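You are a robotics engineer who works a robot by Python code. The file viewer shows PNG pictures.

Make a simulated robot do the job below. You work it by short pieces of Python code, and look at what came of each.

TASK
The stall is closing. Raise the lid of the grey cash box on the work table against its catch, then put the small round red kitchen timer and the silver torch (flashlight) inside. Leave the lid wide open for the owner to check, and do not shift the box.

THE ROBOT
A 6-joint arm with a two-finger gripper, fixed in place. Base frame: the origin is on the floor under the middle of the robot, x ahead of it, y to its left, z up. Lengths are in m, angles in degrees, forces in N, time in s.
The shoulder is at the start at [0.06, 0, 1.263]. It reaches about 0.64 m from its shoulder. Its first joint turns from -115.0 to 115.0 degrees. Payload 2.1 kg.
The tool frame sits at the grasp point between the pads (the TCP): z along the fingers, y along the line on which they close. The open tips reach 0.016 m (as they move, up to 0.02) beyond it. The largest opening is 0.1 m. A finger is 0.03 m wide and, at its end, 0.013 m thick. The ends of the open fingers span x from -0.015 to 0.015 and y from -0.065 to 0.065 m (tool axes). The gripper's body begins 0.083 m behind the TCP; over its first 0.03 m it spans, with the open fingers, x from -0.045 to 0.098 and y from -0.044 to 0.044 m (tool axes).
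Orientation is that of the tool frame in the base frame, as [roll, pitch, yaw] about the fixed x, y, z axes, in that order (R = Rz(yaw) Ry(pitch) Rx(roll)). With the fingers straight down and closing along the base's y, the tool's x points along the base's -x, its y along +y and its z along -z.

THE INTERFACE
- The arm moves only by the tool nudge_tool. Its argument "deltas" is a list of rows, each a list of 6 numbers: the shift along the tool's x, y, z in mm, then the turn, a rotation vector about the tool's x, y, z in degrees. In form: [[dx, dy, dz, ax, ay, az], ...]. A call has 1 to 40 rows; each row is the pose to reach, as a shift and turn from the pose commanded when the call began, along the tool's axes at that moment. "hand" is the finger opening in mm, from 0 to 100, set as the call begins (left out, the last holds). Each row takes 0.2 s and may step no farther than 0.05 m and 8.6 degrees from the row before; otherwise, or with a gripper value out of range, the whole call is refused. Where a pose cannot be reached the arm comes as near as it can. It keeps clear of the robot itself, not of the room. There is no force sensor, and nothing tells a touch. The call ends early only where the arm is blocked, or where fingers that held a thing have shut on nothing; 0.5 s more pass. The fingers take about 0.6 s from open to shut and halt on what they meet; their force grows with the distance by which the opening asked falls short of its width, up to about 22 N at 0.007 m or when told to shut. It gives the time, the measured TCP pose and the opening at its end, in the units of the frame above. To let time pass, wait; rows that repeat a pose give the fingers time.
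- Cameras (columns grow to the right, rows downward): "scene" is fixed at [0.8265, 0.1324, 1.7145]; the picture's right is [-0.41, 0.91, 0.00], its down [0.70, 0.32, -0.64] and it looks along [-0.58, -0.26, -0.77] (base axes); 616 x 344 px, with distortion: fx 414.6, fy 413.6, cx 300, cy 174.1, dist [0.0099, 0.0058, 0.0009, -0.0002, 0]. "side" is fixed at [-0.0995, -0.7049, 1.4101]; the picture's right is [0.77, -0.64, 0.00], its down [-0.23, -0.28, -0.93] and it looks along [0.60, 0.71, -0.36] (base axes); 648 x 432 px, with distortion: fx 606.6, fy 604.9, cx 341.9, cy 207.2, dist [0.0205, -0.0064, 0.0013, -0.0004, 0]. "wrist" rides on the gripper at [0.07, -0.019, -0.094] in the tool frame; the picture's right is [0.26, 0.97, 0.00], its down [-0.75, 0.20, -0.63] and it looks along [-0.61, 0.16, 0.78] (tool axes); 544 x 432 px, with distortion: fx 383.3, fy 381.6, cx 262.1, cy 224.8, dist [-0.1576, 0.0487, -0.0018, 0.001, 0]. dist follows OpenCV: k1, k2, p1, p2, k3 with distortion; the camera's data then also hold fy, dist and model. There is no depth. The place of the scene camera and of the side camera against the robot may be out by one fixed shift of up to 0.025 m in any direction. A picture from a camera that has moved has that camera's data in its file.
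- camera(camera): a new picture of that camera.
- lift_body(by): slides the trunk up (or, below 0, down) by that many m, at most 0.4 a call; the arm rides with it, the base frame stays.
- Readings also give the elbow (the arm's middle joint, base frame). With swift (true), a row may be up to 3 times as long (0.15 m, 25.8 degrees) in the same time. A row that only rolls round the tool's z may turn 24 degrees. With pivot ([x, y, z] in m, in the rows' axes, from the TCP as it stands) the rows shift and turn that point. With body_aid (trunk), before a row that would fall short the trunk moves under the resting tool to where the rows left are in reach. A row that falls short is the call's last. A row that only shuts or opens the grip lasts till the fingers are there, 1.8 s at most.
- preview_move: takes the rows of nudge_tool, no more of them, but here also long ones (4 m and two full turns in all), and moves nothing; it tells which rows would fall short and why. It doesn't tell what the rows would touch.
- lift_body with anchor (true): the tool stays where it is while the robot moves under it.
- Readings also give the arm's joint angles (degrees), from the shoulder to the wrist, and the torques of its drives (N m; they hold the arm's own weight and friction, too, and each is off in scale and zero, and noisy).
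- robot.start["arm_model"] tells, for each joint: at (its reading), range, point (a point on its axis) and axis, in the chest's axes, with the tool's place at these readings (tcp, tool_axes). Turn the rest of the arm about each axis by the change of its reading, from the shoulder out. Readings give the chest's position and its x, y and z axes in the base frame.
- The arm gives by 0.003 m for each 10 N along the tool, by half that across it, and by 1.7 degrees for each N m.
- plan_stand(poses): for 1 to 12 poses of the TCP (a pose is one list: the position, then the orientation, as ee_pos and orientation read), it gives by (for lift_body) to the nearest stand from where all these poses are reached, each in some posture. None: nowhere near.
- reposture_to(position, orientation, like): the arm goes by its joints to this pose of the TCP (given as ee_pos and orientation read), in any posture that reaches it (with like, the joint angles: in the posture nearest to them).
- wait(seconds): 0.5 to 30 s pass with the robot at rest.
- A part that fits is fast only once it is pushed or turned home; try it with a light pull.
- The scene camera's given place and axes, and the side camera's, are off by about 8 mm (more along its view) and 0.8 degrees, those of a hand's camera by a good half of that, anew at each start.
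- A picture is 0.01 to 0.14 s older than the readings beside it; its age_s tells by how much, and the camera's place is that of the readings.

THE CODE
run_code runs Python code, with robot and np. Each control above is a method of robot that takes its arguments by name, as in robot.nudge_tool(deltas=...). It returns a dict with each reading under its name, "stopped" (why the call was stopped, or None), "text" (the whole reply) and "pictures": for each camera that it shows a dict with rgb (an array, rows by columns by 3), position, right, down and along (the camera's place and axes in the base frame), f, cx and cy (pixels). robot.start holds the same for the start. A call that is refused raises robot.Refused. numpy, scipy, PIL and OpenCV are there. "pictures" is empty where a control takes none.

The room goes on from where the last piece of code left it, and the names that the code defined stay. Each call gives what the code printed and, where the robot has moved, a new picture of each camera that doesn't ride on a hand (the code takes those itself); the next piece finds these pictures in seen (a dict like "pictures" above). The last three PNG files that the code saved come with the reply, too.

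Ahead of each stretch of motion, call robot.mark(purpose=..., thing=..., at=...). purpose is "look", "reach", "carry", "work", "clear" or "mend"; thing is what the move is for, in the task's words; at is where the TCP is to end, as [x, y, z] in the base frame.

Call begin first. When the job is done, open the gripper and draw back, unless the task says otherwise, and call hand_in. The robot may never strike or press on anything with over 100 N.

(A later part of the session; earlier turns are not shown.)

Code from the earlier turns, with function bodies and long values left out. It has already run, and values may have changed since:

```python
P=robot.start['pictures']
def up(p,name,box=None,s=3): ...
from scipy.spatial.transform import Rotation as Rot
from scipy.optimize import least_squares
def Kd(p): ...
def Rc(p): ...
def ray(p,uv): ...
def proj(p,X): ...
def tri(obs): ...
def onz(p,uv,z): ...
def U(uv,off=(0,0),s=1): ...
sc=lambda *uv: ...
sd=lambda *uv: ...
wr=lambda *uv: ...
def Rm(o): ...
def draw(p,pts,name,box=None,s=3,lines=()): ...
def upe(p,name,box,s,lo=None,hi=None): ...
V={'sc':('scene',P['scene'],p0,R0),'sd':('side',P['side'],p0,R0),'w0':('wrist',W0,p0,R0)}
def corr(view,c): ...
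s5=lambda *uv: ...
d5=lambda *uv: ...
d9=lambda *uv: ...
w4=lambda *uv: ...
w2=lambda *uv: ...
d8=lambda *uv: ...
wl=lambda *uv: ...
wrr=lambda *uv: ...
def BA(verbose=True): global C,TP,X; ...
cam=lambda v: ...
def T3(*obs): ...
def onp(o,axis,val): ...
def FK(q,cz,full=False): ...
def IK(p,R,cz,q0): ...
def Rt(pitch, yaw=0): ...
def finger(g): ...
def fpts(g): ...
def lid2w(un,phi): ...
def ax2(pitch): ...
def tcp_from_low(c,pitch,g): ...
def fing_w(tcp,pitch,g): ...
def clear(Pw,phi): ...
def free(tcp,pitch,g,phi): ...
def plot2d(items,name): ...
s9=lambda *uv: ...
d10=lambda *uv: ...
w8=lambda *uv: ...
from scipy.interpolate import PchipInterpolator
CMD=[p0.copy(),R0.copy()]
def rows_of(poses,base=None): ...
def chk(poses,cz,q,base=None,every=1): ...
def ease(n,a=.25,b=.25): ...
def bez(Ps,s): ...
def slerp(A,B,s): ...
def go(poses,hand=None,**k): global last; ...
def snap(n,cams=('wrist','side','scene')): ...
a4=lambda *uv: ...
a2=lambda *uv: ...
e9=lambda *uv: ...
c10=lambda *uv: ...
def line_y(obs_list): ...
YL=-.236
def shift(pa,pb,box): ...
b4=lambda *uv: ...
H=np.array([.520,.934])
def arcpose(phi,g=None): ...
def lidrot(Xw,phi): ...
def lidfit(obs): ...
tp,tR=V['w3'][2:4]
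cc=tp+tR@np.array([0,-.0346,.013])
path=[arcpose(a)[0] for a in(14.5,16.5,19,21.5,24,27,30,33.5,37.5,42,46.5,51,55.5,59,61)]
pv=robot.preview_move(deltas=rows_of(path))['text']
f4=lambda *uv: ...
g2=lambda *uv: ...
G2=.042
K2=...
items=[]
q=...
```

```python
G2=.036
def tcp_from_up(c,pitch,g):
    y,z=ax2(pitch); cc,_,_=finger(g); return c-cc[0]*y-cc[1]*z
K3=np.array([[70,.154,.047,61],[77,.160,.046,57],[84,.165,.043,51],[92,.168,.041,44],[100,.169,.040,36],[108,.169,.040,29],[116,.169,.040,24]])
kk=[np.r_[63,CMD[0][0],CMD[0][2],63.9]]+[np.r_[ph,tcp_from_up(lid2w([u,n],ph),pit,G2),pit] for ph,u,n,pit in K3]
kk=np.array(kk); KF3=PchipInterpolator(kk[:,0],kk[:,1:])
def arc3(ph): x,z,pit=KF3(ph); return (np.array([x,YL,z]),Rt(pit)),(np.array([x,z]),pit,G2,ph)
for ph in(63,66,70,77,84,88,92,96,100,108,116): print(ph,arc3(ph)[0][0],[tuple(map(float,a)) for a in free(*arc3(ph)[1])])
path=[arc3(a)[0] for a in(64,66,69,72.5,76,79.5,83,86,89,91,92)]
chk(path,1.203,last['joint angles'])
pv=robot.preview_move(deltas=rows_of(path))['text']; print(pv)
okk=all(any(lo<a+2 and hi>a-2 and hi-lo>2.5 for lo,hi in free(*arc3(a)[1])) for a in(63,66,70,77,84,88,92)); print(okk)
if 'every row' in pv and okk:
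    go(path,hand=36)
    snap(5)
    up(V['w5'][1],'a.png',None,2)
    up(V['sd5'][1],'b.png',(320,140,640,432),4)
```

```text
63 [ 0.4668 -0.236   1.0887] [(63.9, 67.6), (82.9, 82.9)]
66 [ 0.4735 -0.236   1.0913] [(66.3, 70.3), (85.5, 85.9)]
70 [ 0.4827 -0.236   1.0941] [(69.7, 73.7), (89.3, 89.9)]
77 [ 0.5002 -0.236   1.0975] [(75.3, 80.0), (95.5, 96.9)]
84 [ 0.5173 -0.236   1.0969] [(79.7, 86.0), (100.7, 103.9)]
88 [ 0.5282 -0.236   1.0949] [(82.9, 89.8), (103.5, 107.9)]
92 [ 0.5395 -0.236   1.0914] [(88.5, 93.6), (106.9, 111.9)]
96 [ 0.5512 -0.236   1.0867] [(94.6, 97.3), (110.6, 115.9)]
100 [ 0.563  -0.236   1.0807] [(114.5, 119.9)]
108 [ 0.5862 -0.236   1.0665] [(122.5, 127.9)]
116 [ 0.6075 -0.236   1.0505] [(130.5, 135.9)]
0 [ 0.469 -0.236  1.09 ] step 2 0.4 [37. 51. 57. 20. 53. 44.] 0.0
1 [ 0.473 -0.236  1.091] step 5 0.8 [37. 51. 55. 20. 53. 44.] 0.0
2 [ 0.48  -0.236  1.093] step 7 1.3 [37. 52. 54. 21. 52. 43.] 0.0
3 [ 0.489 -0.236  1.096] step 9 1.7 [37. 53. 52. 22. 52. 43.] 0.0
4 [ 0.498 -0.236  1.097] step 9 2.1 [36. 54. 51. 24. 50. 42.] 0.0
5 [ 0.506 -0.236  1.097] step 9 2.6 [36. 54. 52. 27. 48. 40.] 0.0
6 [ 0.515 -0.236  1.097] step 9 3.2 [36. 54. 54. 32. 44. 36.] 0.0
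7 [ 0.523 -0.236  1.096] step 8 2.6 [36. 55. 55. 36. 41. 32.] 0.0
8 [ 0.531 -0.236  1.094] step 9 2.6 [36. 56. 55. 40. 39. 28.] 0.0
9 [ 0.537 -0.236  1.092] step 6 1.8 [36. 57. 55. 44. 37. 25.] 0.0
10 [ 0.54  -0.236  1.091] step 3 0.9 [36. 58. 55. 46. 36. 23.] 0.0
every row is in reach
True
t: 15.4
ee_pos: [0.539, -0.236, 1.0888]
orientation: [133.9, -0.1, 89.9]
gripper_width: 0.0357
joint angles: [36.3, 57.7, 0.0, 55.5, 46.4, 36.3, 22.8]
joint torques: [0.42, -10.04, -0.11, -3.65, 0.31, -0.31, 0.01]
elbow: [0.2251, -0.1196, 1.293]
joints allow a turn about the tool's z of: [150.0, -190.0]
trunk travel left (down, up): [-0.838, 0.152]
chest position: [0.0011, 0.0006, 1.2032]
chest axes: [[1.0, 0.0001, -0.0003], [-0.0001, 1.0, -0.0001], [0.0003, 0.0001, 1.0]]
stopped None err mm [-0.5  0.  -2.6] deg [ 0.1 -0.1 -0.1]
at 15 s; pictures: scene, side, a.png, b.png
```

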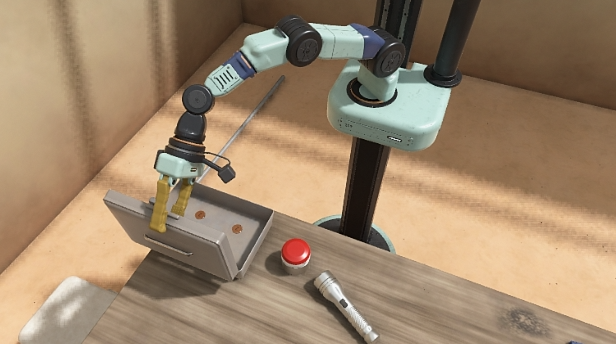

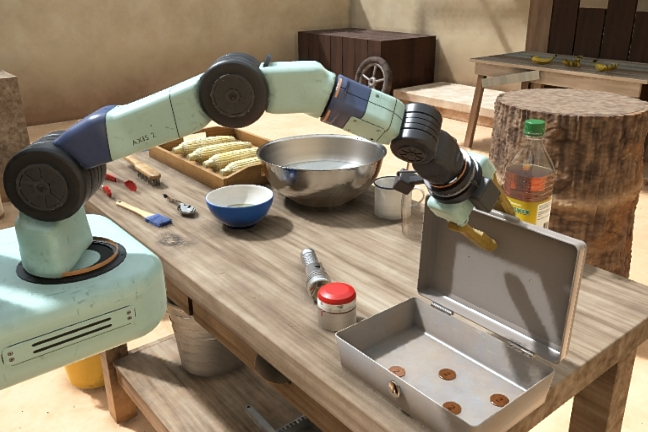

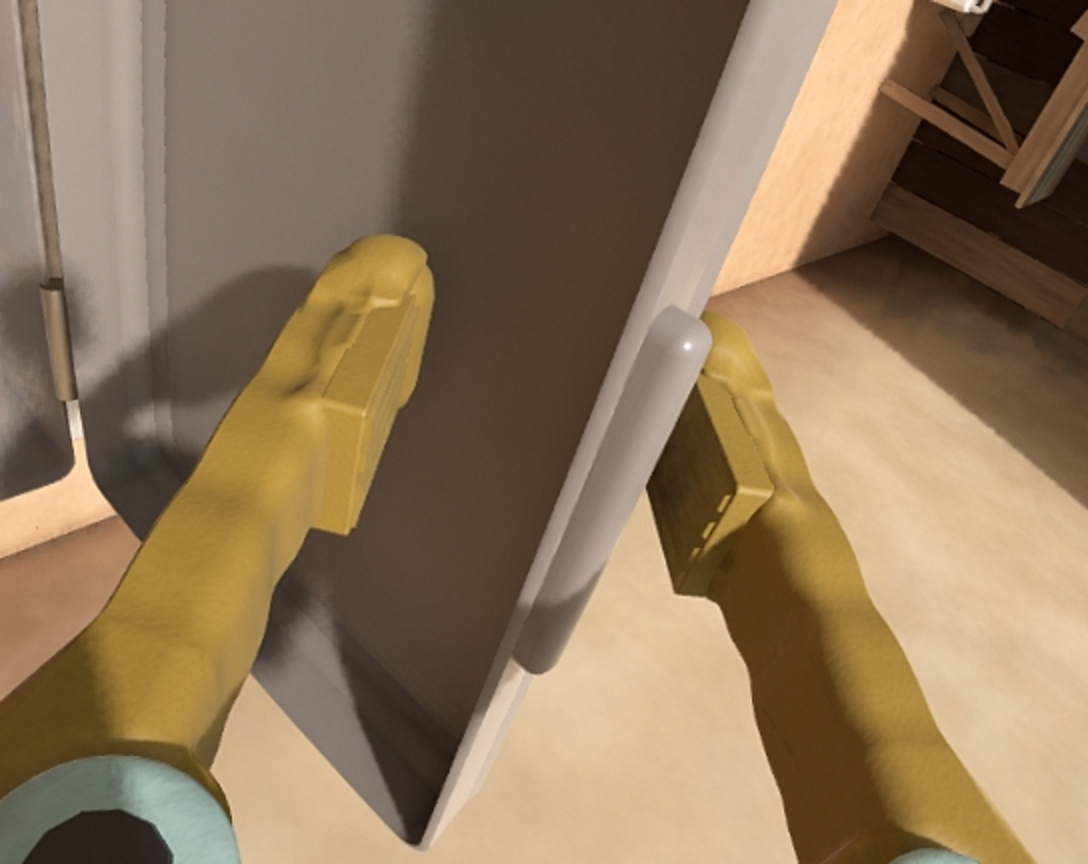

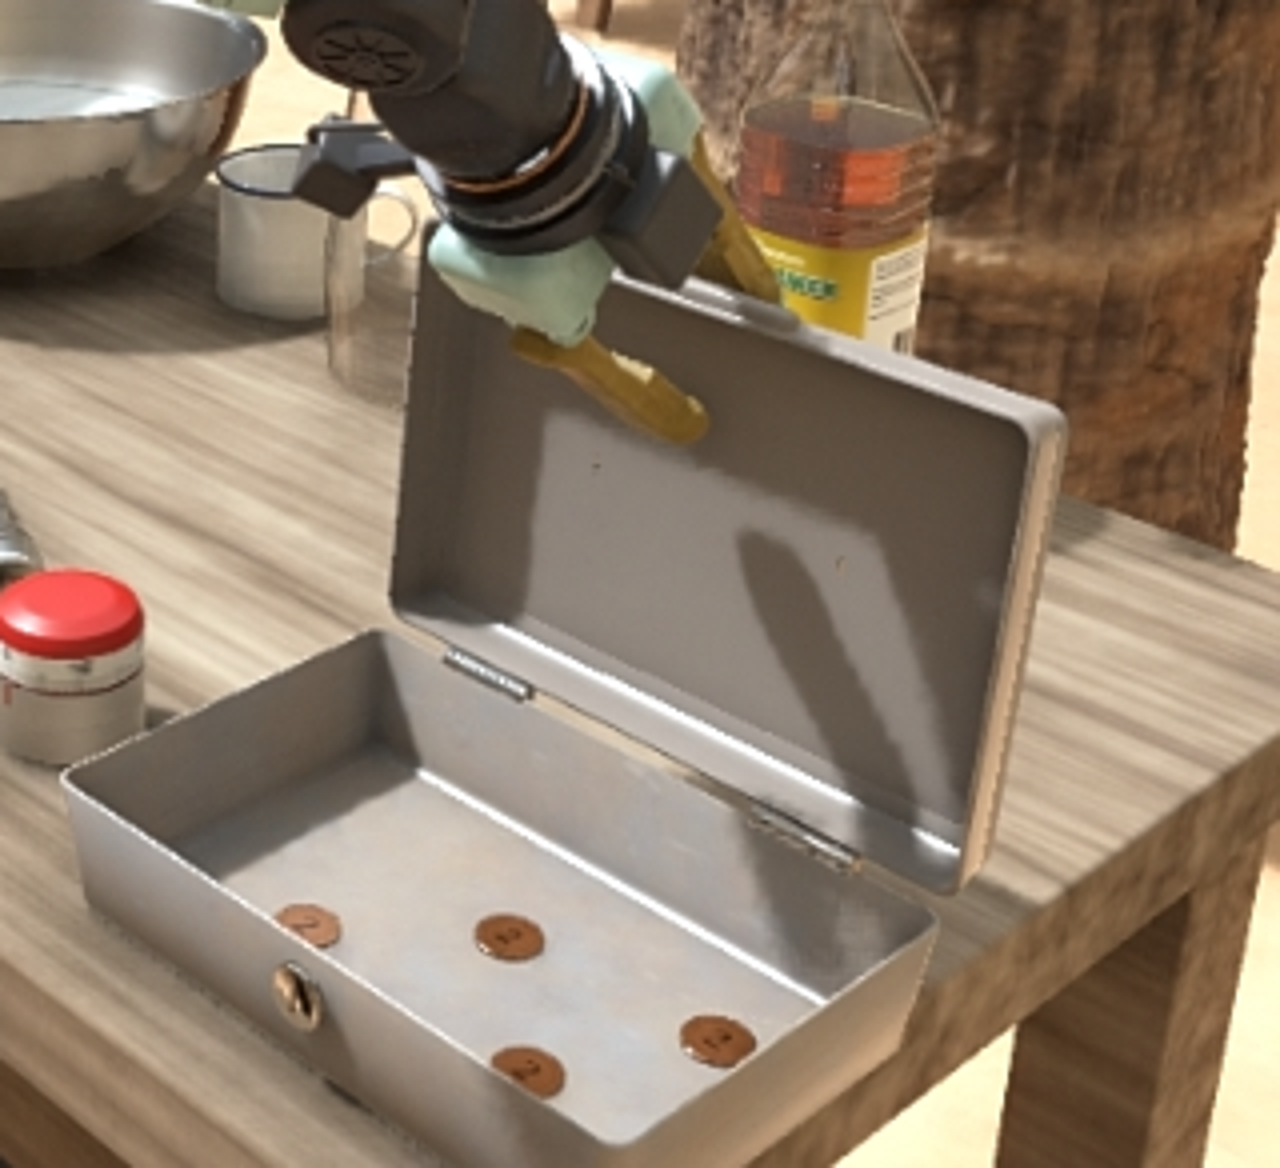

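```python
h4=lambda *uv:('sd5',U(uv,(320,140),4)); i2=lambda *uv:('w5',U(uv,(0,0),2))
print(lidfit([('FR',h4(1064,414)),('seamFR',h4(1026,432)),('lipL',i2(684,338)),('lipR',i2(538,655))]))
print('coin shift',shift(V['sd4'][1],V['sd5'][1],(435,364,460,384)))
off=np.array([-.0007,-.0022])
t0=np.array([CMD[0][0],CMD[0][2]])
G3=.050
W=np.array([[0,0,44],[0,.001,44],[0,.003,44],[-.001,.007,44],[-.004,.012,44],[-.011,.020,45],[-.024,.030,47],[-.044,.040,51]])
items=[]
for dx,dz,pit in W:
    t=t0+off+[dx,dz]; lo,upf=fing_w(t,pit,G3)
    print(dx,dz,'lower clr',[round(clear(lo,a)*1000,1) for a in(94,100,110)],'upper',[round(clear(upf,a)*1000,1) for a in(94,97,100,103,106,109,112,116)])
    items.append((t,pit,G3,100))
plot2d(items[::3],'a.png')
```

```text
[('FR', 'sd5', 94.3, array([0.4, 3. ])), ('seamFR', 'sd5', 93.8, array([1. , 2.4])), ('lipL', 'w5', 94.5, array([-4.7, -7.9])), ('lipR', 'w5', 93.1, array([-5.4, -6. ]))]
coin shift (array([-0.08,  0.1 ], dtype=float32), 0.99)
0.0 0.0 lower clr [np.float64(17.6), np.float64(26.6), np.float64(38.0)] upper [np.float64(2.8), np.float64(0.3), np.float64(-0.7), np.float64(-3.8), np.float64(-3.3), np.float64(3.4), np.float64(9.0), np.float64(21.2)]
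0.0 0.001 lower clr [np.float64(17.6), np.float64(26.1), np.float64(37.4)] upper [np.float64(3.2), np.float64(1.2), np.float64(-0.1), np.float64(-3.7), np.float64(-2.7), np.float64(3.7), np.float64(9.4), np.float64(21.6)]
0.0 0.003 lower clr [np.float64(17.8), np.float64(25.0), np.float64(36.1)] upper [np.float64(4.3), np.float64(3.1), np.float64(0.9), np.float64(-2.4), np.float64(-1.3), np.float64(4.4), np.float64(10.3), np.float64(22.5)]
-0.001 0.007 lower clr [np.float64(16.0), np.float64(23.3), np.float64(34.9)] upper [np.float64(5.9), np.float64(6.0), np.float64(2.4), np.float64(0.9), np.float64(1.8), np.float64(6.8), np.float64(13.0), np.float64(25.2)]
-0.004 0.012 lower clr [np.float64(14.8), np.float64(21.9), np.float64(37.1)] upper [np.float64(10.0), np.float64(6.9), np.float64(4.6), np.float64(5.1), np.float64(5.8), np.float64(11.2), np.float64(17.4), np.float64(30.0)]
-0.011 0.02 lower clr [np.float64(13.8), np.float64(23.3), np.float64(47.0)] upper [np.float64(10.9), np.float64(10.1), np.float64(10.8), np.float64(10.8), np.float64(12.4), np.float64(19.2), np.float64(26.2), np.float64(39.4)]
-0.024 0.03 lower clr [np.float64(23.3), np.float64(39.0), np.float64(63.9)] upper [np.float64(16.9), np.float64(17.4), np.float64(17.3), np.float64(17.9), np.float64(24.4), np.float64(31.0), np.float64(41.2), np.float64(54.5)]
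-0.044 0.04 lower clr [np.float64(46.3), np.float64(62.8), np.float64(88.5)] upper [np.float64(23.2), np.float64(22.6), np.float64(25.0), np.float64(31.7), np.float64(41.3), np.float64(51.6), np.float64(61.9), np.float64(75.2)]
at 15 s; pictures: a.png
```

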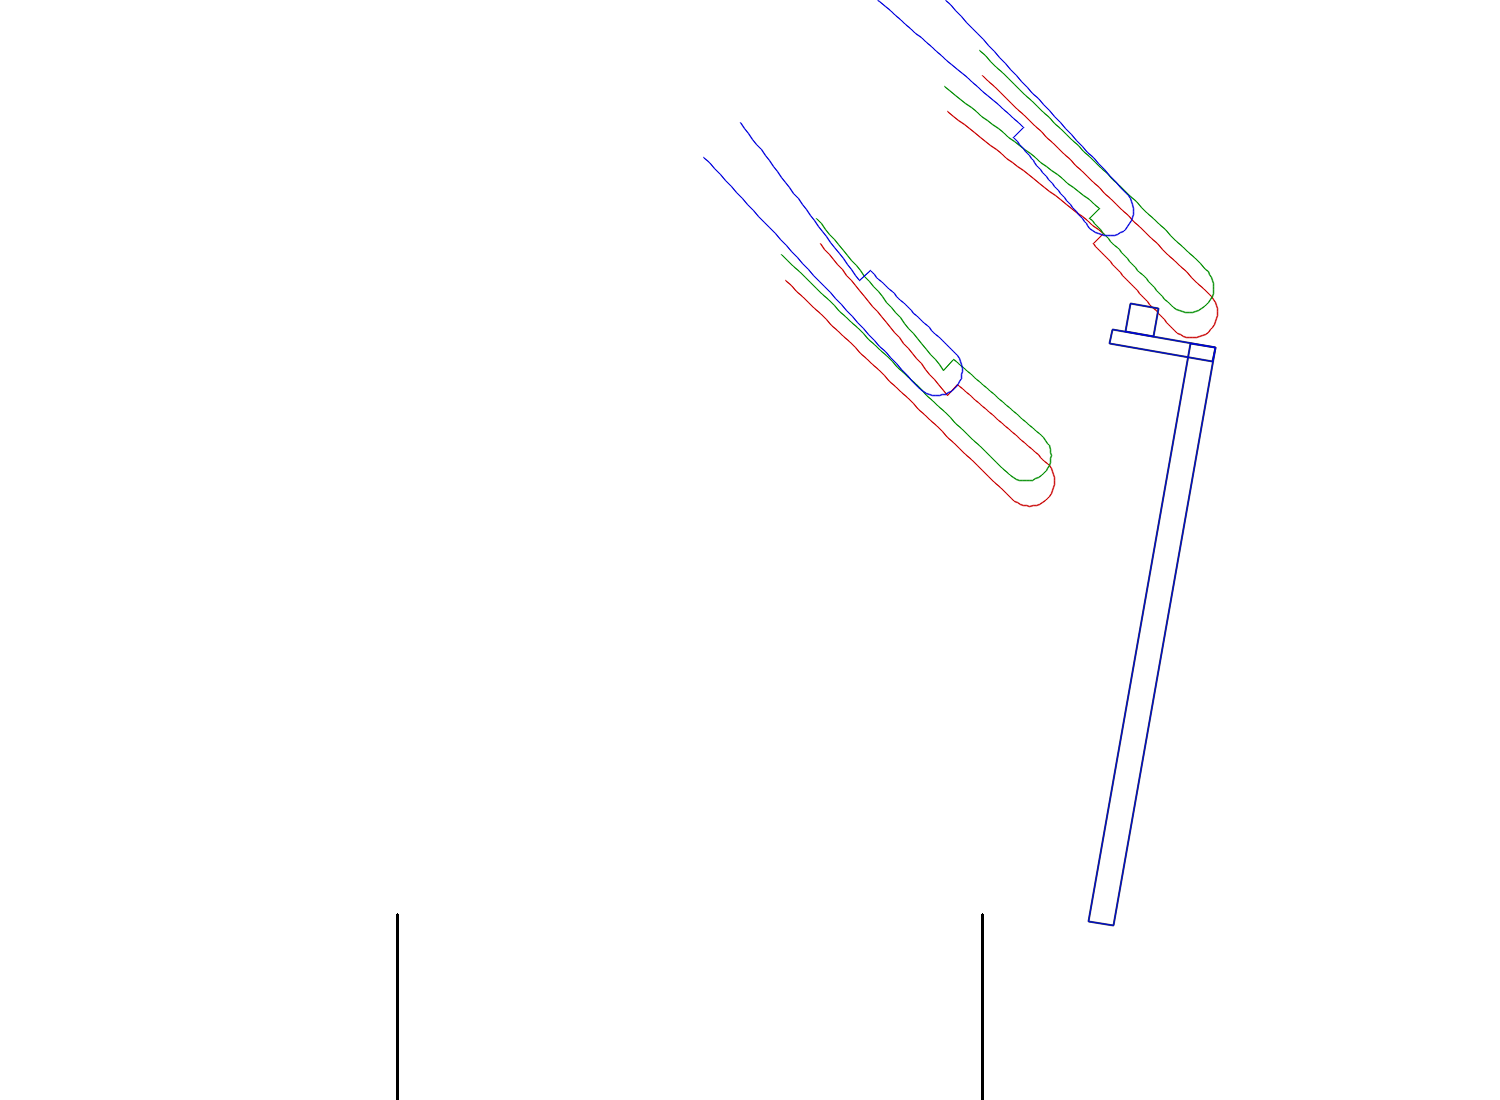

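```python
a=CMD[0].copy()
path=[(a+np.array([.020*s,0,-.002*s]),Rt(44-5*s)) for s in(.03,.1,.22,.4,.6,.78,.92,1)]
lo,upf=fing_w(np.array([path[-1][0][0],path[-1][0][2]])+off,39,.054); print([round(clear(lo,x)*1000,1) for x in(94,100,110)])
chk(path,1.203,last['joint angles'],every=4)
go(path,hand=54)
snap(6)
up(V['w6'][1],'a.png',None,2)
up(V['sd6'][1],'b.png',(320,140,640,432),4)
```

```text
[np.float64(-3.4), np.float64(8.3), np.float64(29.4)]
0 [ 0.54  -0.236  1.091] step 1 0.1 [36. 58. 55. 46. 36. 23.] 0.0
4 [ 0.552 -0.236  1.09 ] step 4 1.0 [36. 60. 53. 51. 35. 19.] 0.0
7 [ 0.56  -0.236  1.089] step 2 0.4 [36. 62. 51. 54. 34. 17.] 0.0
t: 17.5
ee_pos: [0.5598, -0.2361, 1.0875]
orientation: [129.0, 0.0, 90.1]
gripper_width: 0.0538
joint angles: [35.6, 62.2, 0.0, 50.5, 53.3, 34.5, 17.8]
joint torques: [-0.14, -9.85, -0.04, -3.46, 0.37, -0.37, 0.0]
elbow: [0.2246, -0.1204, 1.2788]
joints allow a turn about the tool's z of: [150.0, -190.0]
trunk travel left (down, up): [-0.838, 0.152]
chest position: [0.0007, 0.0005, 1.2032]
chest axes: [[1.0, 0.0, 0.0], [0.0, 1.0, 0.0], [0.0, 0.0, 1.0]]
stopped None err mm [ 0.3 -0.1 -1.9] deg [ 0.  -0.   0.1]
at 17 s; pictures: scene, side, a.png, b.png
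```

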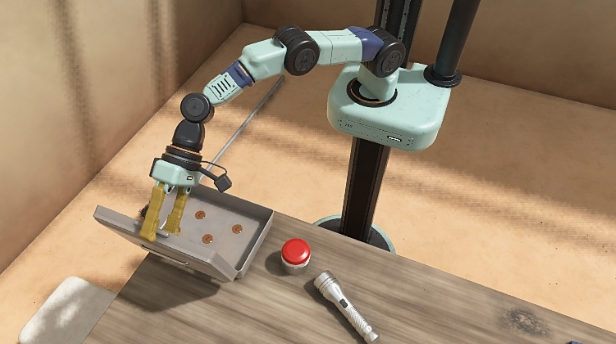

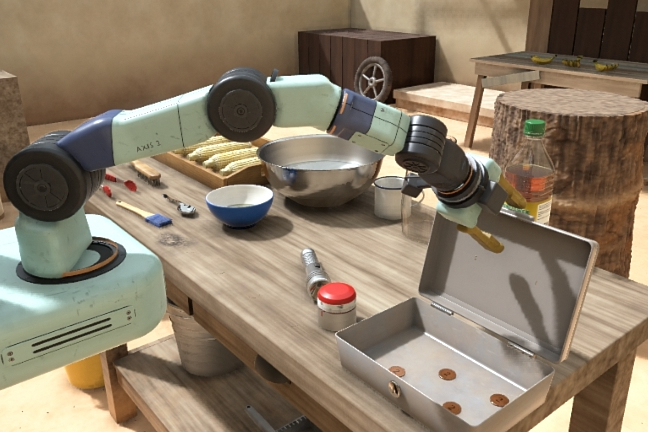

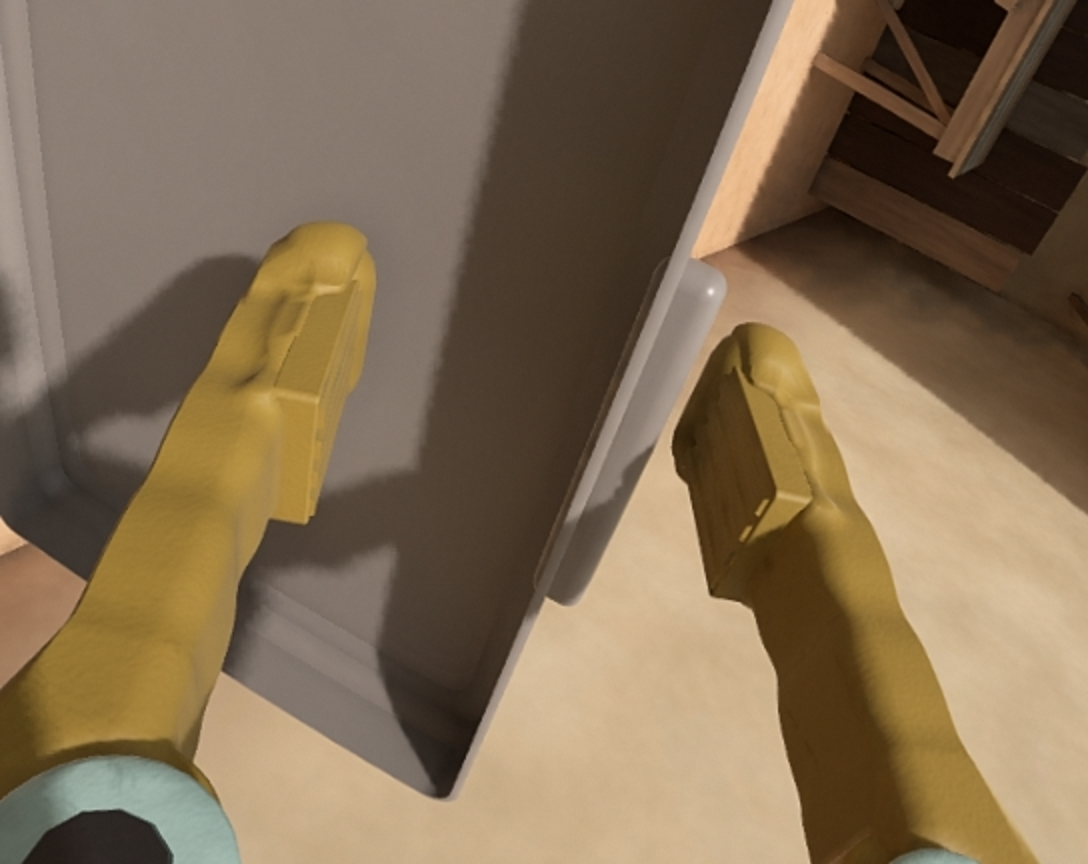

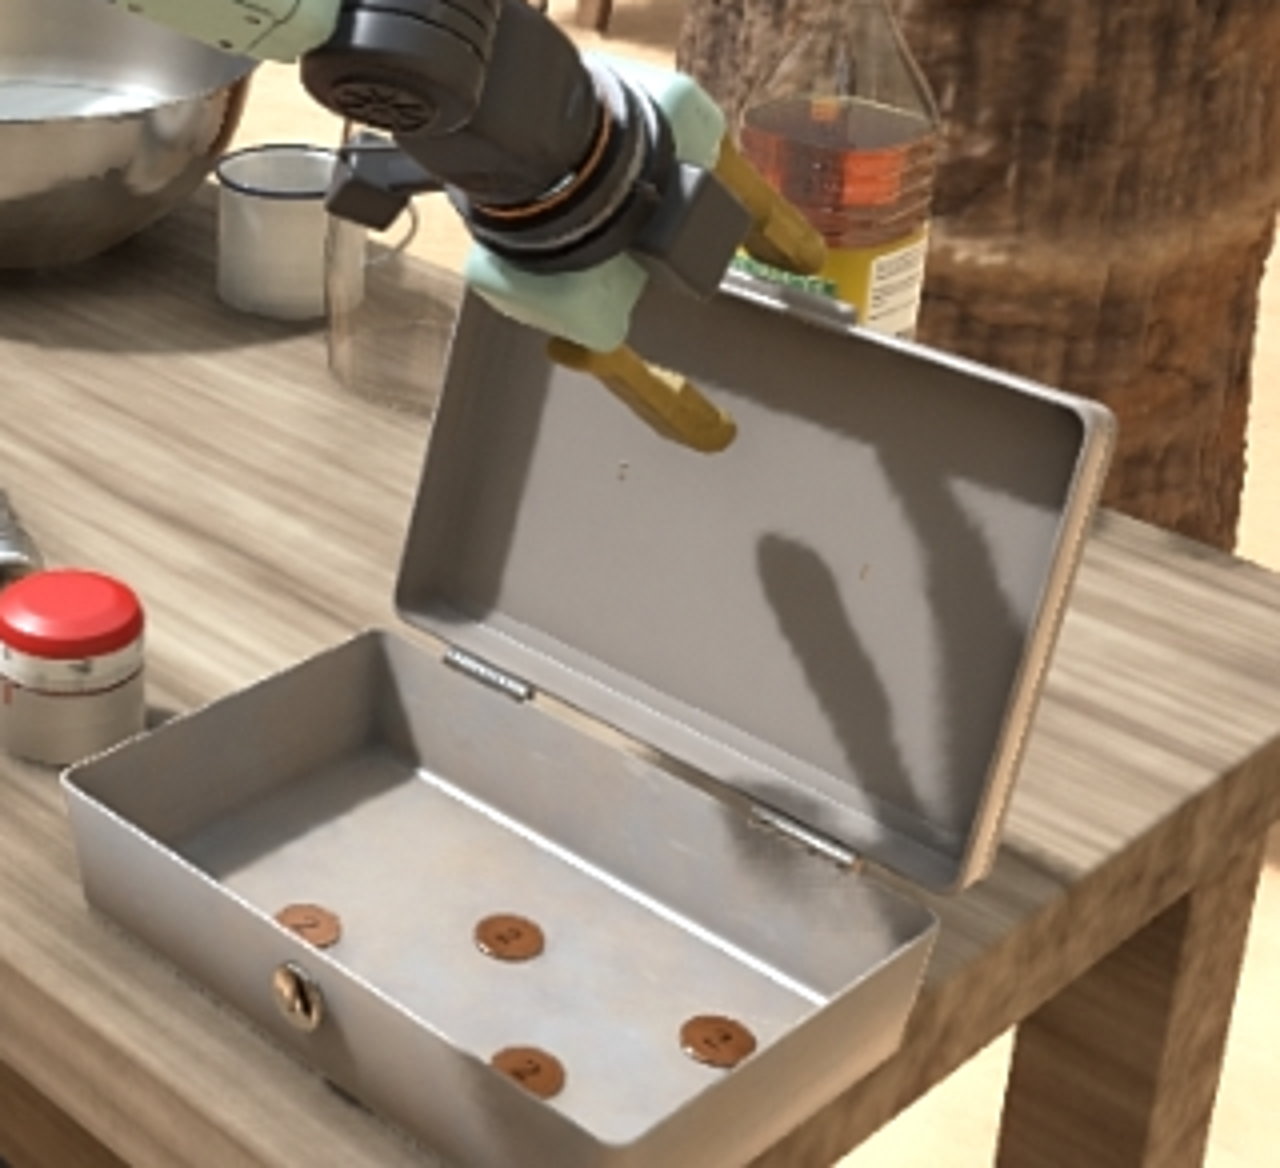

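```python
j4=lambda *uv:('sd6',U(uv,(320,140),4)); k2=lambda *uv:('w6',U(uv,(0,0),2))
LO=[(0,'FR',f4(966,420)),(0,'FL',f4(372,177)),(0,'lipL',g2(408,270)),(0,'lipR',g2(349,615)),(1,'FR',h4(1064,414)),(1,'lipL',i2(684,338)),(1,'lipR',i2(538,655)),(2,'FR',j4(1112,414)),(2,'lipL',k2(703,286)),(2,'lipR',k2(565,590))]
def fh(x):
    global H; H=x[:2]
    return np.concatenate([(proj(cam(v),lidrot(X[n],x[2+i]))[0]-uv)/(3 if v[0]=='w' else 1) for i,n,(v,uv) in LO])
s=least_squares(fh,[.52,.934,61,94,105],x_scale=[.001,.001,1,1,1]); H=s.x[:2].copy(); PHI=s.x[4]; print(s.x,s.fun.round(1))
RECT=[(H[0]-.357,H[0]-.353,.934-H[1],.963-H[1]),(H[0]-.353,H[0]-.345,.9377-H[1],.9457-H[1]),(.004,H[0]-.353,.956-H[1],.963-H[1])]
lo,upf=fing_w(np.array([.5595,1.0875]),39,.054); print('upper clr',[(d,round(clear(upf,PHI+d)*1000,1)) for d in(0,1,2,3,4,6)])
def grip_pts(p,R,g):
    F=fpts(g)[::3]; pts=[np.c_[np.full(len(F),x),s*F[:,0],F[:,1]] for x in(-.015,0,.015) for s in(-1,1)]
    pts.append(np.array([[x,y,z] for x in np.linspace(-.05,.098,8) for y in np.linspace(-.046,.046,5) for z in(-.083,-.12,-.16)]))
    return p+np.vstack(pts)@R.T
def sdbox(Pw,lo,hi):
    d=np.maximum(np.array(lo)-Pw,Pw-np.array(hi)); return (np.linalg.norm(np.maximum(d,0),axis=1)+np.minimum(d.max(1),0)).min()
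def clr_lid(Pw):
    f=np.radians(PHI); d=Pw[:,[0,2]]-H; Q=np.c_[d@[-np.cos(f),np.sin(f)],Pw[:,1],d@[np.sin(f),np.cos(f)]]
    B=[([a,-.368,c],[b,-.119,e]) for a,b,c,e in RECT]+[([0,y,-.002],[.168,y+.004,.026]) for y in(-.368,-.123)]
    return min(sdbox(Q,*b) for b in B)
WALLS=[([.353,-.368,.88],[.360,-.119,.934]),([.510,-.368,.88],[.519,-.119,.934]),([.353,-.128,.88],[.519,-.119,.934]),([.353,-.368,.88],[.519,-.359,.934])]
def clr_box(Pw): return min(sdbox(Pw,*b) for b in WALLS)
TM=np.array([.4286,-.0348,.922])
RTm=Rt(90,30)@Rot.from_euler('y',-9,degrees=True).as_matrix(); print(RTm)
preT=TM-.075*RTm[:,2]
a,Ra=CMD[0].copy(),CMD[1].copy()
path=[(bez([a,[.495,-.236,1.125],[.43,-.14,1.11],preT-.06*RTm[:,2],preT],s),slerp(Ra,RTm,np.interp(s,[0,.08,.9,1],[0,.02,.98,1]))) for s in ease(14,.3,.25)]
chk(path,1.203,last['joint angles'])
print([round(clr_lid(grip_pts(p,R,.08))*1000) for p,R in path],[round(clr_lid(grip_pts(p,R,.054))*1000) for p,R in path])
print(robot.preview_move(deltas=rows_of(path))['text'])
print(IK(np.array([.453,-.175,.927]),RTm,1.203,[20,80,0,50,0,50,0]),IK(np.array([.453,-.175,1.0]),RTm,1.203,[20,80,0,50,0,50,0]))
```

```text
[  0.5231   0.9334  59.8689  92.1189 103.689 ] [-0.1 -0.9 -0.9 -0.1  0.   0.1  0.1 -0.8 -0.2  0.8 -0.6  0.5  0.6 -0.6
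  0.5  0.6 -0.2  1.2  0.9 -0.1]
upper clr [(0, np.float64(3.2)), (1, np.float64(2.3)), (2, np.float64(1.5)), (3, np.float64(0.7)), (4, np.float64(0.1)), (6, np.float64(0.4))]
[[-0.4938  0.866   0.0782]
 [ 0.8554  0.5    -0.1355]
 [-0.1564  0.     -0.9877]]
0 [ 0.554 -0.236  1.092] step 6 0.3 [36. 60. 55. 55. 34. 15.] 0.0
1 [ 0.543 -0.234  1.097] step 12 0.6 [37. 56. 61. 57. 33. 12.] 0.0
2 [ 0.527 -0.227  1.103] step 18 3.4 [37. 51. 67. 54. 34. 12.] 0.0
3 [ 0.507 -0.213  1.106] step 25 5.7 [36. 45. 74. 46. 34. 15.] 0.0
4 [ 0.486 -0.191  1.106] step 30 6.2 [33. 39. 82. 38. 33. 20.] 0.0
5 [ 0.468 -0.165  1.102] step 32 6.2 [30. 34. 88. 30. 33. 26.] 0.0
6 [ 0.453 -0.136  1.093] step 34 6.2 [25. 30. 94. 20. 32. 35.] 0.0
7 [ 0.441 -0.106  1.081] step 34 6.2 [18. 29. 97. 10. 32. 45.] 0.0
8 [ 0.431 -0.078  1.066] step 33 6.2 [12. 30. 98.  1. 34. 55.] 0.0
9 [ 0.426 -0.053  1.049] step 31 6.2 [ 6. 33. 96. -5. 37. 63.] 0.0
10 [ 0.423 -0.035  1.029] step 27 6.1 [ 2. 39. 92. -9. 42. 67.] 0.0
11 [ 0.422 -0.026  1.013] step 19 3.4 [ -1.  43.  89. -11.  44.  69.] 0.0
12 [ 0.422 -0.024  1.001] step 11 0.6 [ -1.  45.  88. -12.  43.  69.] 0.0
13 [ 0.423 -0.025  0.996] step 5 0.3 [ -1.  46.  87. -12.  42.  69.] 0.0
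[17, 16, 17, 24, 35, 45, 53, 61, 78, 97, 113, 116, 115, 114] [4, 4, 9, 24, 38, 52, 63, 69, 84, 100, 114, 116, 115, 114]
every row is in reach
(array([21.0874, 74.4357,  0.    , 49.7475, -7.4844, 49.042 , 43.4784]), np.float64(2.6497232609090154e-13)) (array([21.0872, 62.3816,  0.    , 53.3265, -6.7018, 57.4528, 42.1743]), np.float64(3.244240980360604e-13))
at 17 s; pictures: scene, side
```

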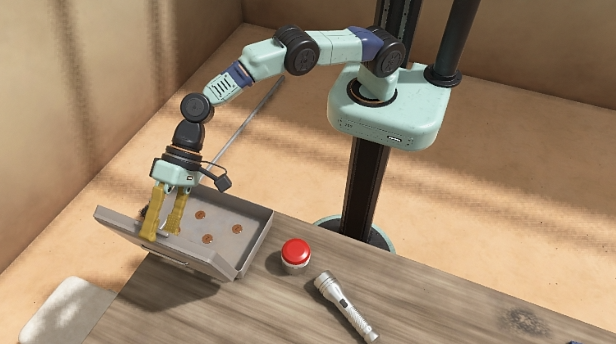

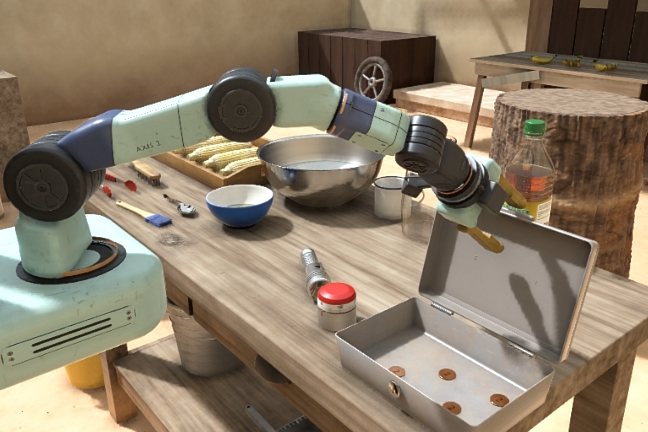

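```python
path=[(a+np.array([-.001,0,.001]),Ra)]+path
robot.mark(purpose='reach',thing='small round red kitchen timer',at=list(map(float,TM)))
go(path,hand=80)
snap(7)
up(V['w7'][1],'a.png',None,2)
up(V['sd7'][1],'b.png',(280,140,620,432),4)
print('lid corner shift',shift(V['sd6'][1],V['sd7'][1],(575,228,610,265)))
```

```text
t: 20.8
ee_pos: [0.4244, -0.0238, 0.9959]
orientation: [-179.8, 9.2, 120.1]
gripper_width: 0.0801
joint angles: [-1.1, 46.7, 0.0, 86.7, -11.9, 42.8, 69.3]
joint torques: [0.55, -8.61, 0.06, -2.23, -0.12, -0.15, -0.1]
elbow: [0.2387, 0.0027, 1.3304]
joints allow a turn about the tool's z of: [100.0, -240.0]
trunk travel left (down, up): [-0.838, 0.152]
chest position: [0.0009, 0.0007, 1.2032]
chest axes: [[1.0, 0.0, -0.0002], [0.0, 1.0, -0.0002], [0.0002, 0.0002, 1.0]]
stopped None err mm [ 1.7  0.8 -0.2] deg [-0.27  0.07  0.07]
lid corner shift (array([-0.01, -0.01], dtype=float32), 0.999)
at 21 s; pictures: scene, side, a.png, b.png
```

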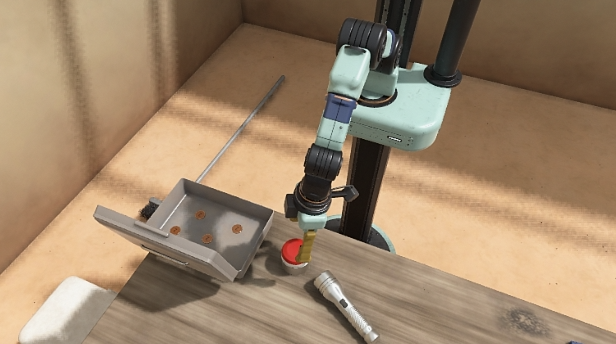

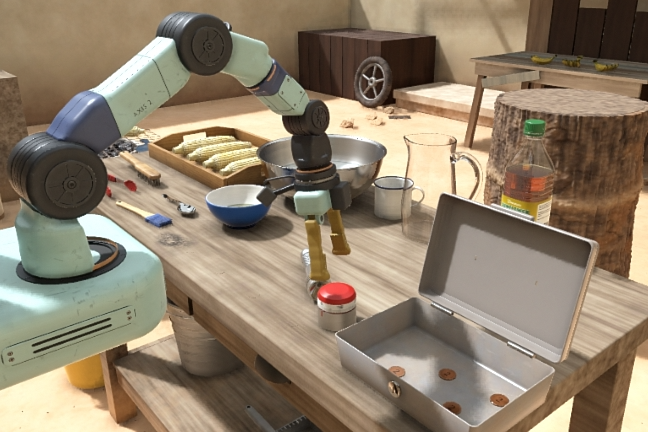

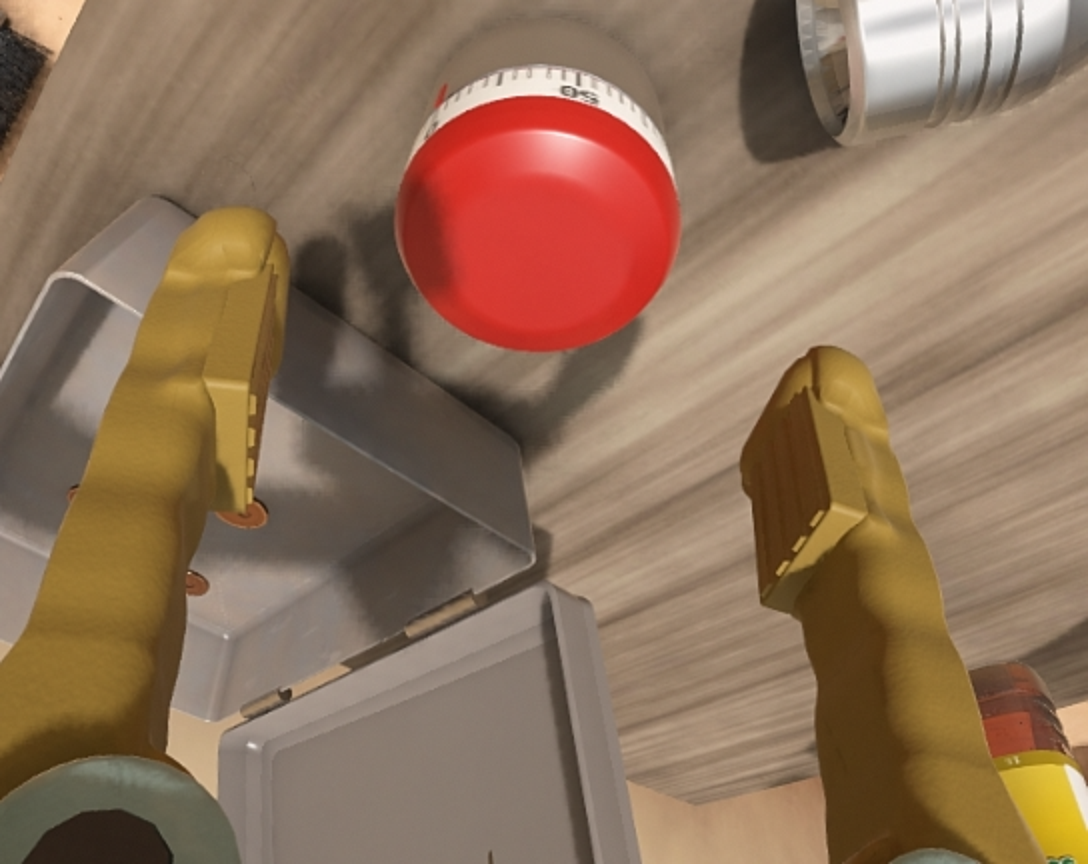

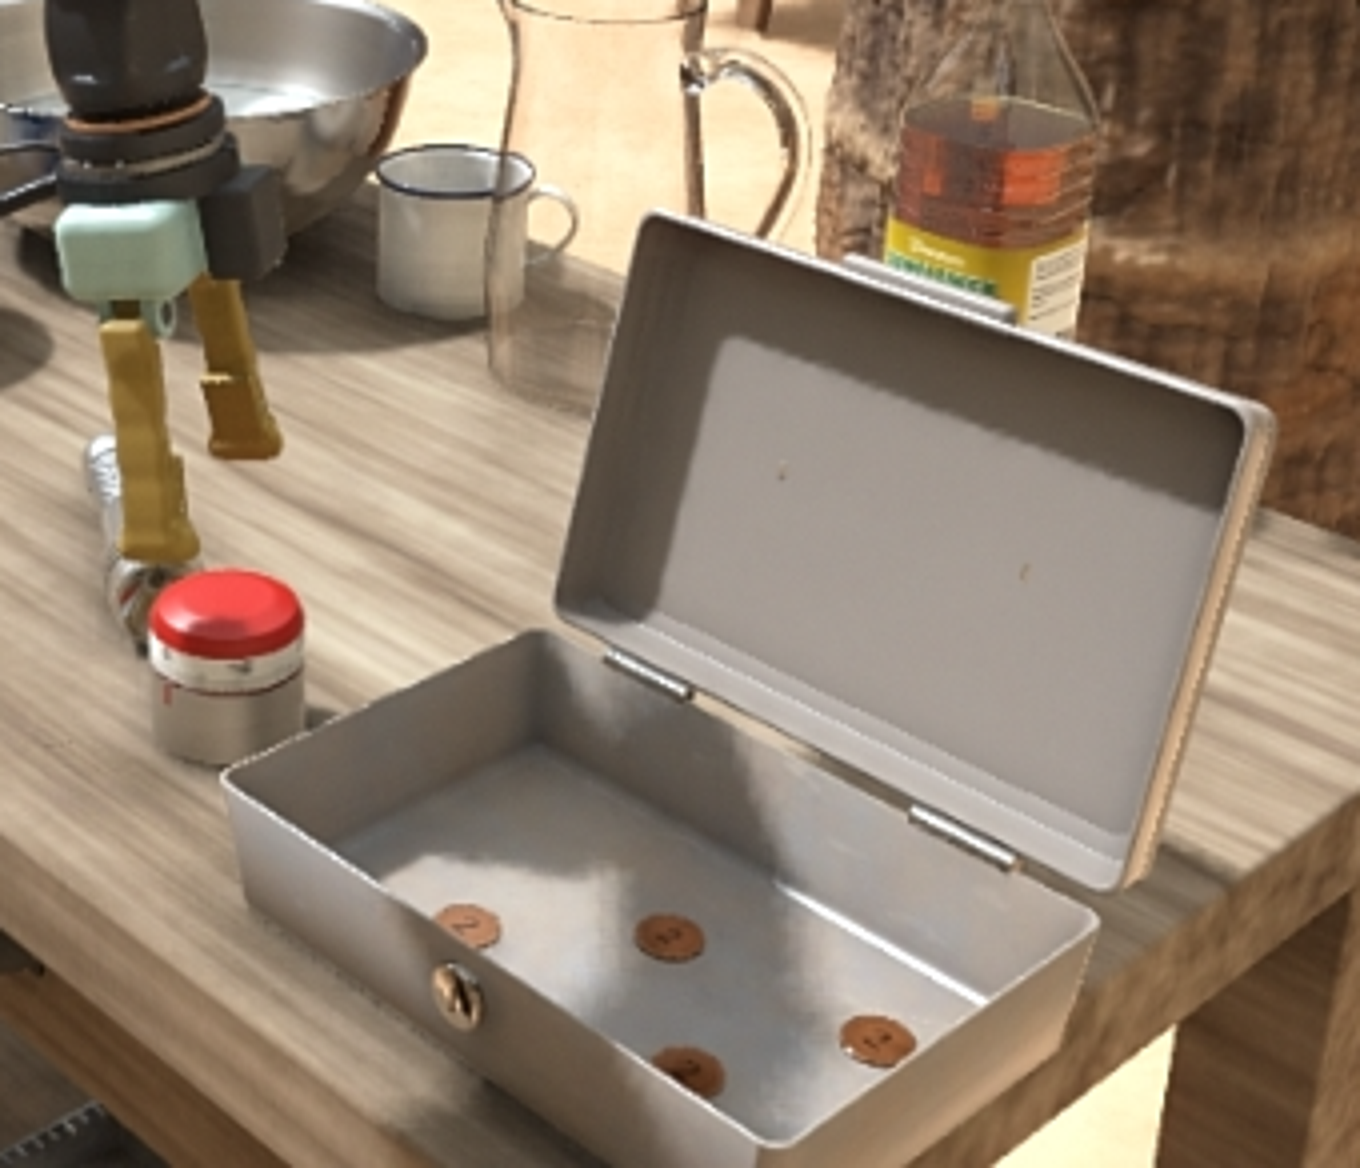

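```python
l2=lambda *uv:('w7',U(uv,(0,0),2))
def circ(pts):
    pts=np.array(pts)[:,:2]; s=least_squares(lambda x:np.linalg.norm(pts-x[:2],axis=1)-x[2],[*pts.mean(0),.03]); return s.x,(s.fun*1000).round(1)
for z in(.926,.93,.934): print(z,circ([onp(l2(*u),2,z) for u in[(398,222),(420,152),(470,108),(540,96),(620,120),(668,172),(680,228),(660,288),(610,334),(545,351),(470,335),(415,280)]]))
print('top',T3(l2(540,254),s5(930,492),d5(284,298),w4(1065,572)))
print('mark',T3(l2(440,95),d10(369,787),w8(372,192)))
for z in(.877,.88,.883):
    print(z,'bottom',[round(np.linalg.norm(onp(o,2,z)[:2]-TM[:2])*1000,1) for o in[l2(540,15),l2(480,28),l2(600,30),d10(440,960),d10(380,940),s9(210,450),w8(290,112)]])
up(V['sc7'][1],'a.png',(140,165,290,290),8)
circle=lambda c,r,z:[[c[0]+r*np.cos(t),c[1]+r*np.sin(t),z] for t in np.linspace(0,2*np.pi,30)]
draw(cam('w7'),[],'b.png',None,2,[circle(TM,.031,.927),circle(TM,.031,.88),[[.353,-.368,.934],[.353,-.119,.934],[.519,-.119,.934],[.519,-.368,.934]]])
```

```text
0.926 (array([ 0.4338, -0.036 ,  0.0328]), array([-1. , -0.2,  0.9,  0.6,  0.3, -0.2, -0.8, -0.8,  0.3,  1.1,  0.8,
       -1. ]))
0.93 (array([ 0.432 , -0.0341,  0.032 ]), array([-1. , -0.2,  0.9,  0.6,  0.3, -0.2, -0.7, -0.8,  0.3,  1. ,  0.8,
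       -1. ]))
0.934 (array([ 0.4303, -0.0322,  0.0311]), array([-0.9, -0.2,  0.9,  0.6,  0.3, -0.2, -0.7, -0.8,  0.3,  1. ,  0.8,
       -1. ]))
top (array([ 0.4294, -0.0334,  0.9414]), [2.4, 2.0, 0.7, 1.1])
mark (array([ 0.3994, -0.0333,  0.909 ]), [0.2, 0.3, 0.1])
0.877 bottom [np.float64(29.4), np.float64(29.3), np.float64(30.7), np.float64(21.0), np.float64(24.7), np.float64(28.8), np.float64(26.7)]
0.88 bottom [np.float64(30.3), np.float64(30.1), np.float64(31.5), np.float64(24.8), np.float64(27.0), np.float64(30.2), np.float64(28.4)]
0.883 bottom [np.float64(31.3), np.float64(30.8), np.float64(32.3), np.float64(29.0), np.float64(29.9), np.float64(31.6), np.float64(30.1)]
at 21 s; pictures: a.png, b.png
```

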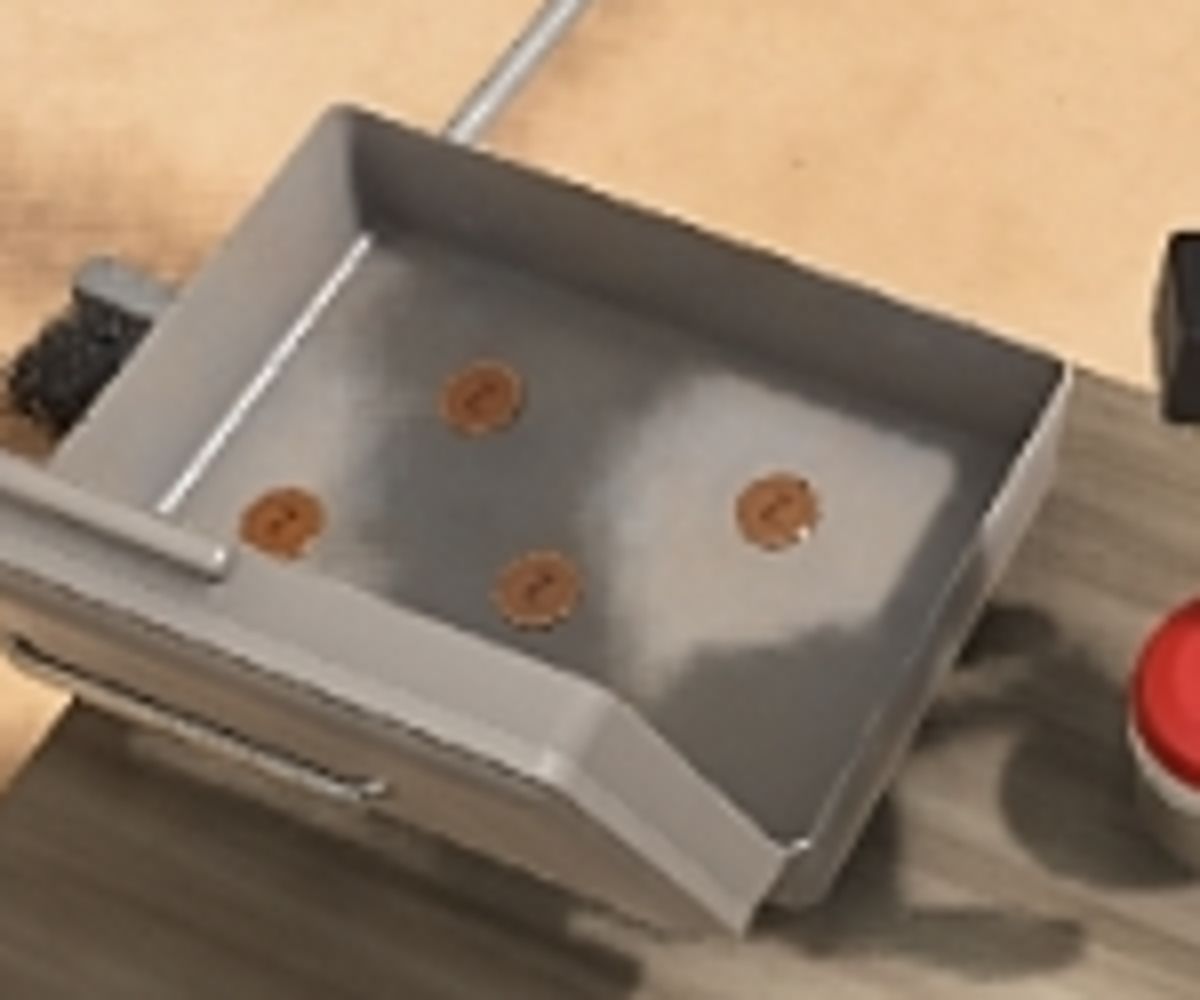

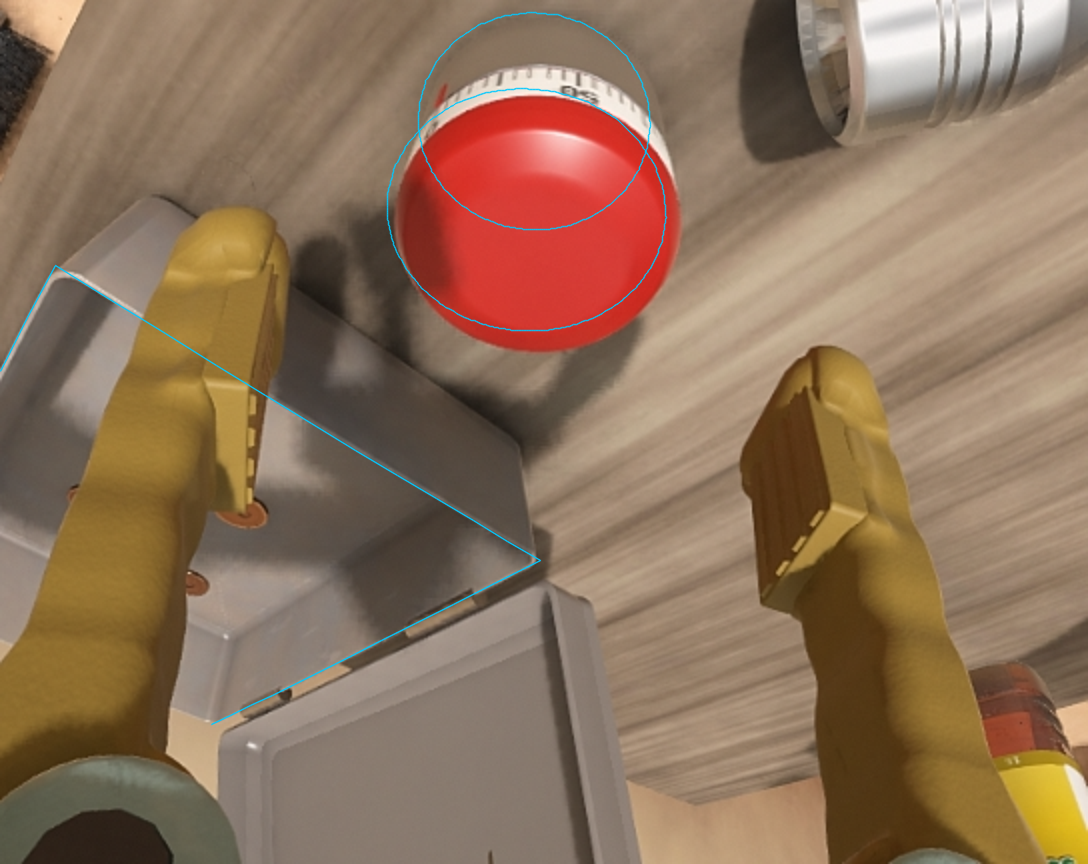

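```python
m8=lambda *uv:('sc7',U(uv,(140,165),8))
print('coins',T3(f4(589,815),g2(243,59),m8(537,589)),T3(f4(607,949),g2(91,195),m8(481,398)),T3(f4(797,919),g2(254,267),m8(283,521)),T3(f4(386,805),m8(777,511)))
CMD[0]=(np.array(last['ee_pos'])+FK(last['joint angles'],1.203)[0])/2; print(CMD[0])
TM=np.array([.430,-.0330,.921]); a=CMD[0].copy()
go([(a+(TM-a)*s,RTm) for s in ease(7,.3,.45)])
go([(TM,RTm)],hand=0)
snap(8)
up(V['w8'][1],'a.png',None,2)
up(V['sd8'][1],'b.png',(250,200,450,360),6)
```

```text
coins (array([ 0.4569, -0.2436,  0.8869]), [0.4, 0.3, 0.6]) (array([ 0.4073, -0.2937,  0.8871]), [0.2, 0.3, 0.5]) (array([ 0.4662, -0.3236,  0.8864]), [0.4, 0.9, 0.7]) (array([ 0.4067, -0.1938,  0.8867]), [0.2, 0.2])
[ 0.4245 -0.0241  0.9965]
t: 22.5
ee_pos: [0.4295, -0.0332, 0.9192]
orientation: [-179.9, 9.1, 120.1]
gripper_width: 0.0801
joint angles: [0.5, 61.6, 0.0, 81.4, -14.5, 33.2, 71.3]
joint torques: [0.2, -9.04, -0.07, -1.93, -0.2, -0.14, -0.01]
elbow: [0.2654, -0.0018, 1.2792]
joints allow a turn about the tool's z of: [100.0, -240.0]
trunk travel left (down, up): [-0.838, 0.152]
chest position: [0.0008, 0.0007, 1.2032]
chest axes: [[1.0, 0.0, -0.0001], [0.0, 1.0, -0.0001], [0.0001, 0.0001, 1.0]]
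stopped None err mm [-0.5 -0.2 -1.8] deg [-0.14  0.04  0.08]
t: 23.7
ee_pos: [0.4294, -0.033, 0.9193]
orientation: [-179.9, 9.2, 120.1]
gripper_width: 0.0614
joint angles: [0.4, 61.6, 0.0, 81.4, -14.6, 33.1, 71.4]
joint torques: [-0.02, -8.3, -0.03, -2.36, -0.11, -0.02, -0.06]
elbow: [0.2675, 0.0016, 1.2797]
joints allow a turn about the tool's z of: [100.0, -240.0]
trunk travel left (down, up): [-0.838, 0.152]
chest position: [0.0007, 0.0006, 1.2032]
chest axes: [[1.0, 0.0, 0.0], [0.0, 1.0, -0.0001], [0.0, 0.0001, 1.0]]
stopped None err mm [-0.6  0.  -1.7] deg [-0.22 -0.01  0.08]
at 24 s; pictures: scene, side, a.png, b.png
```

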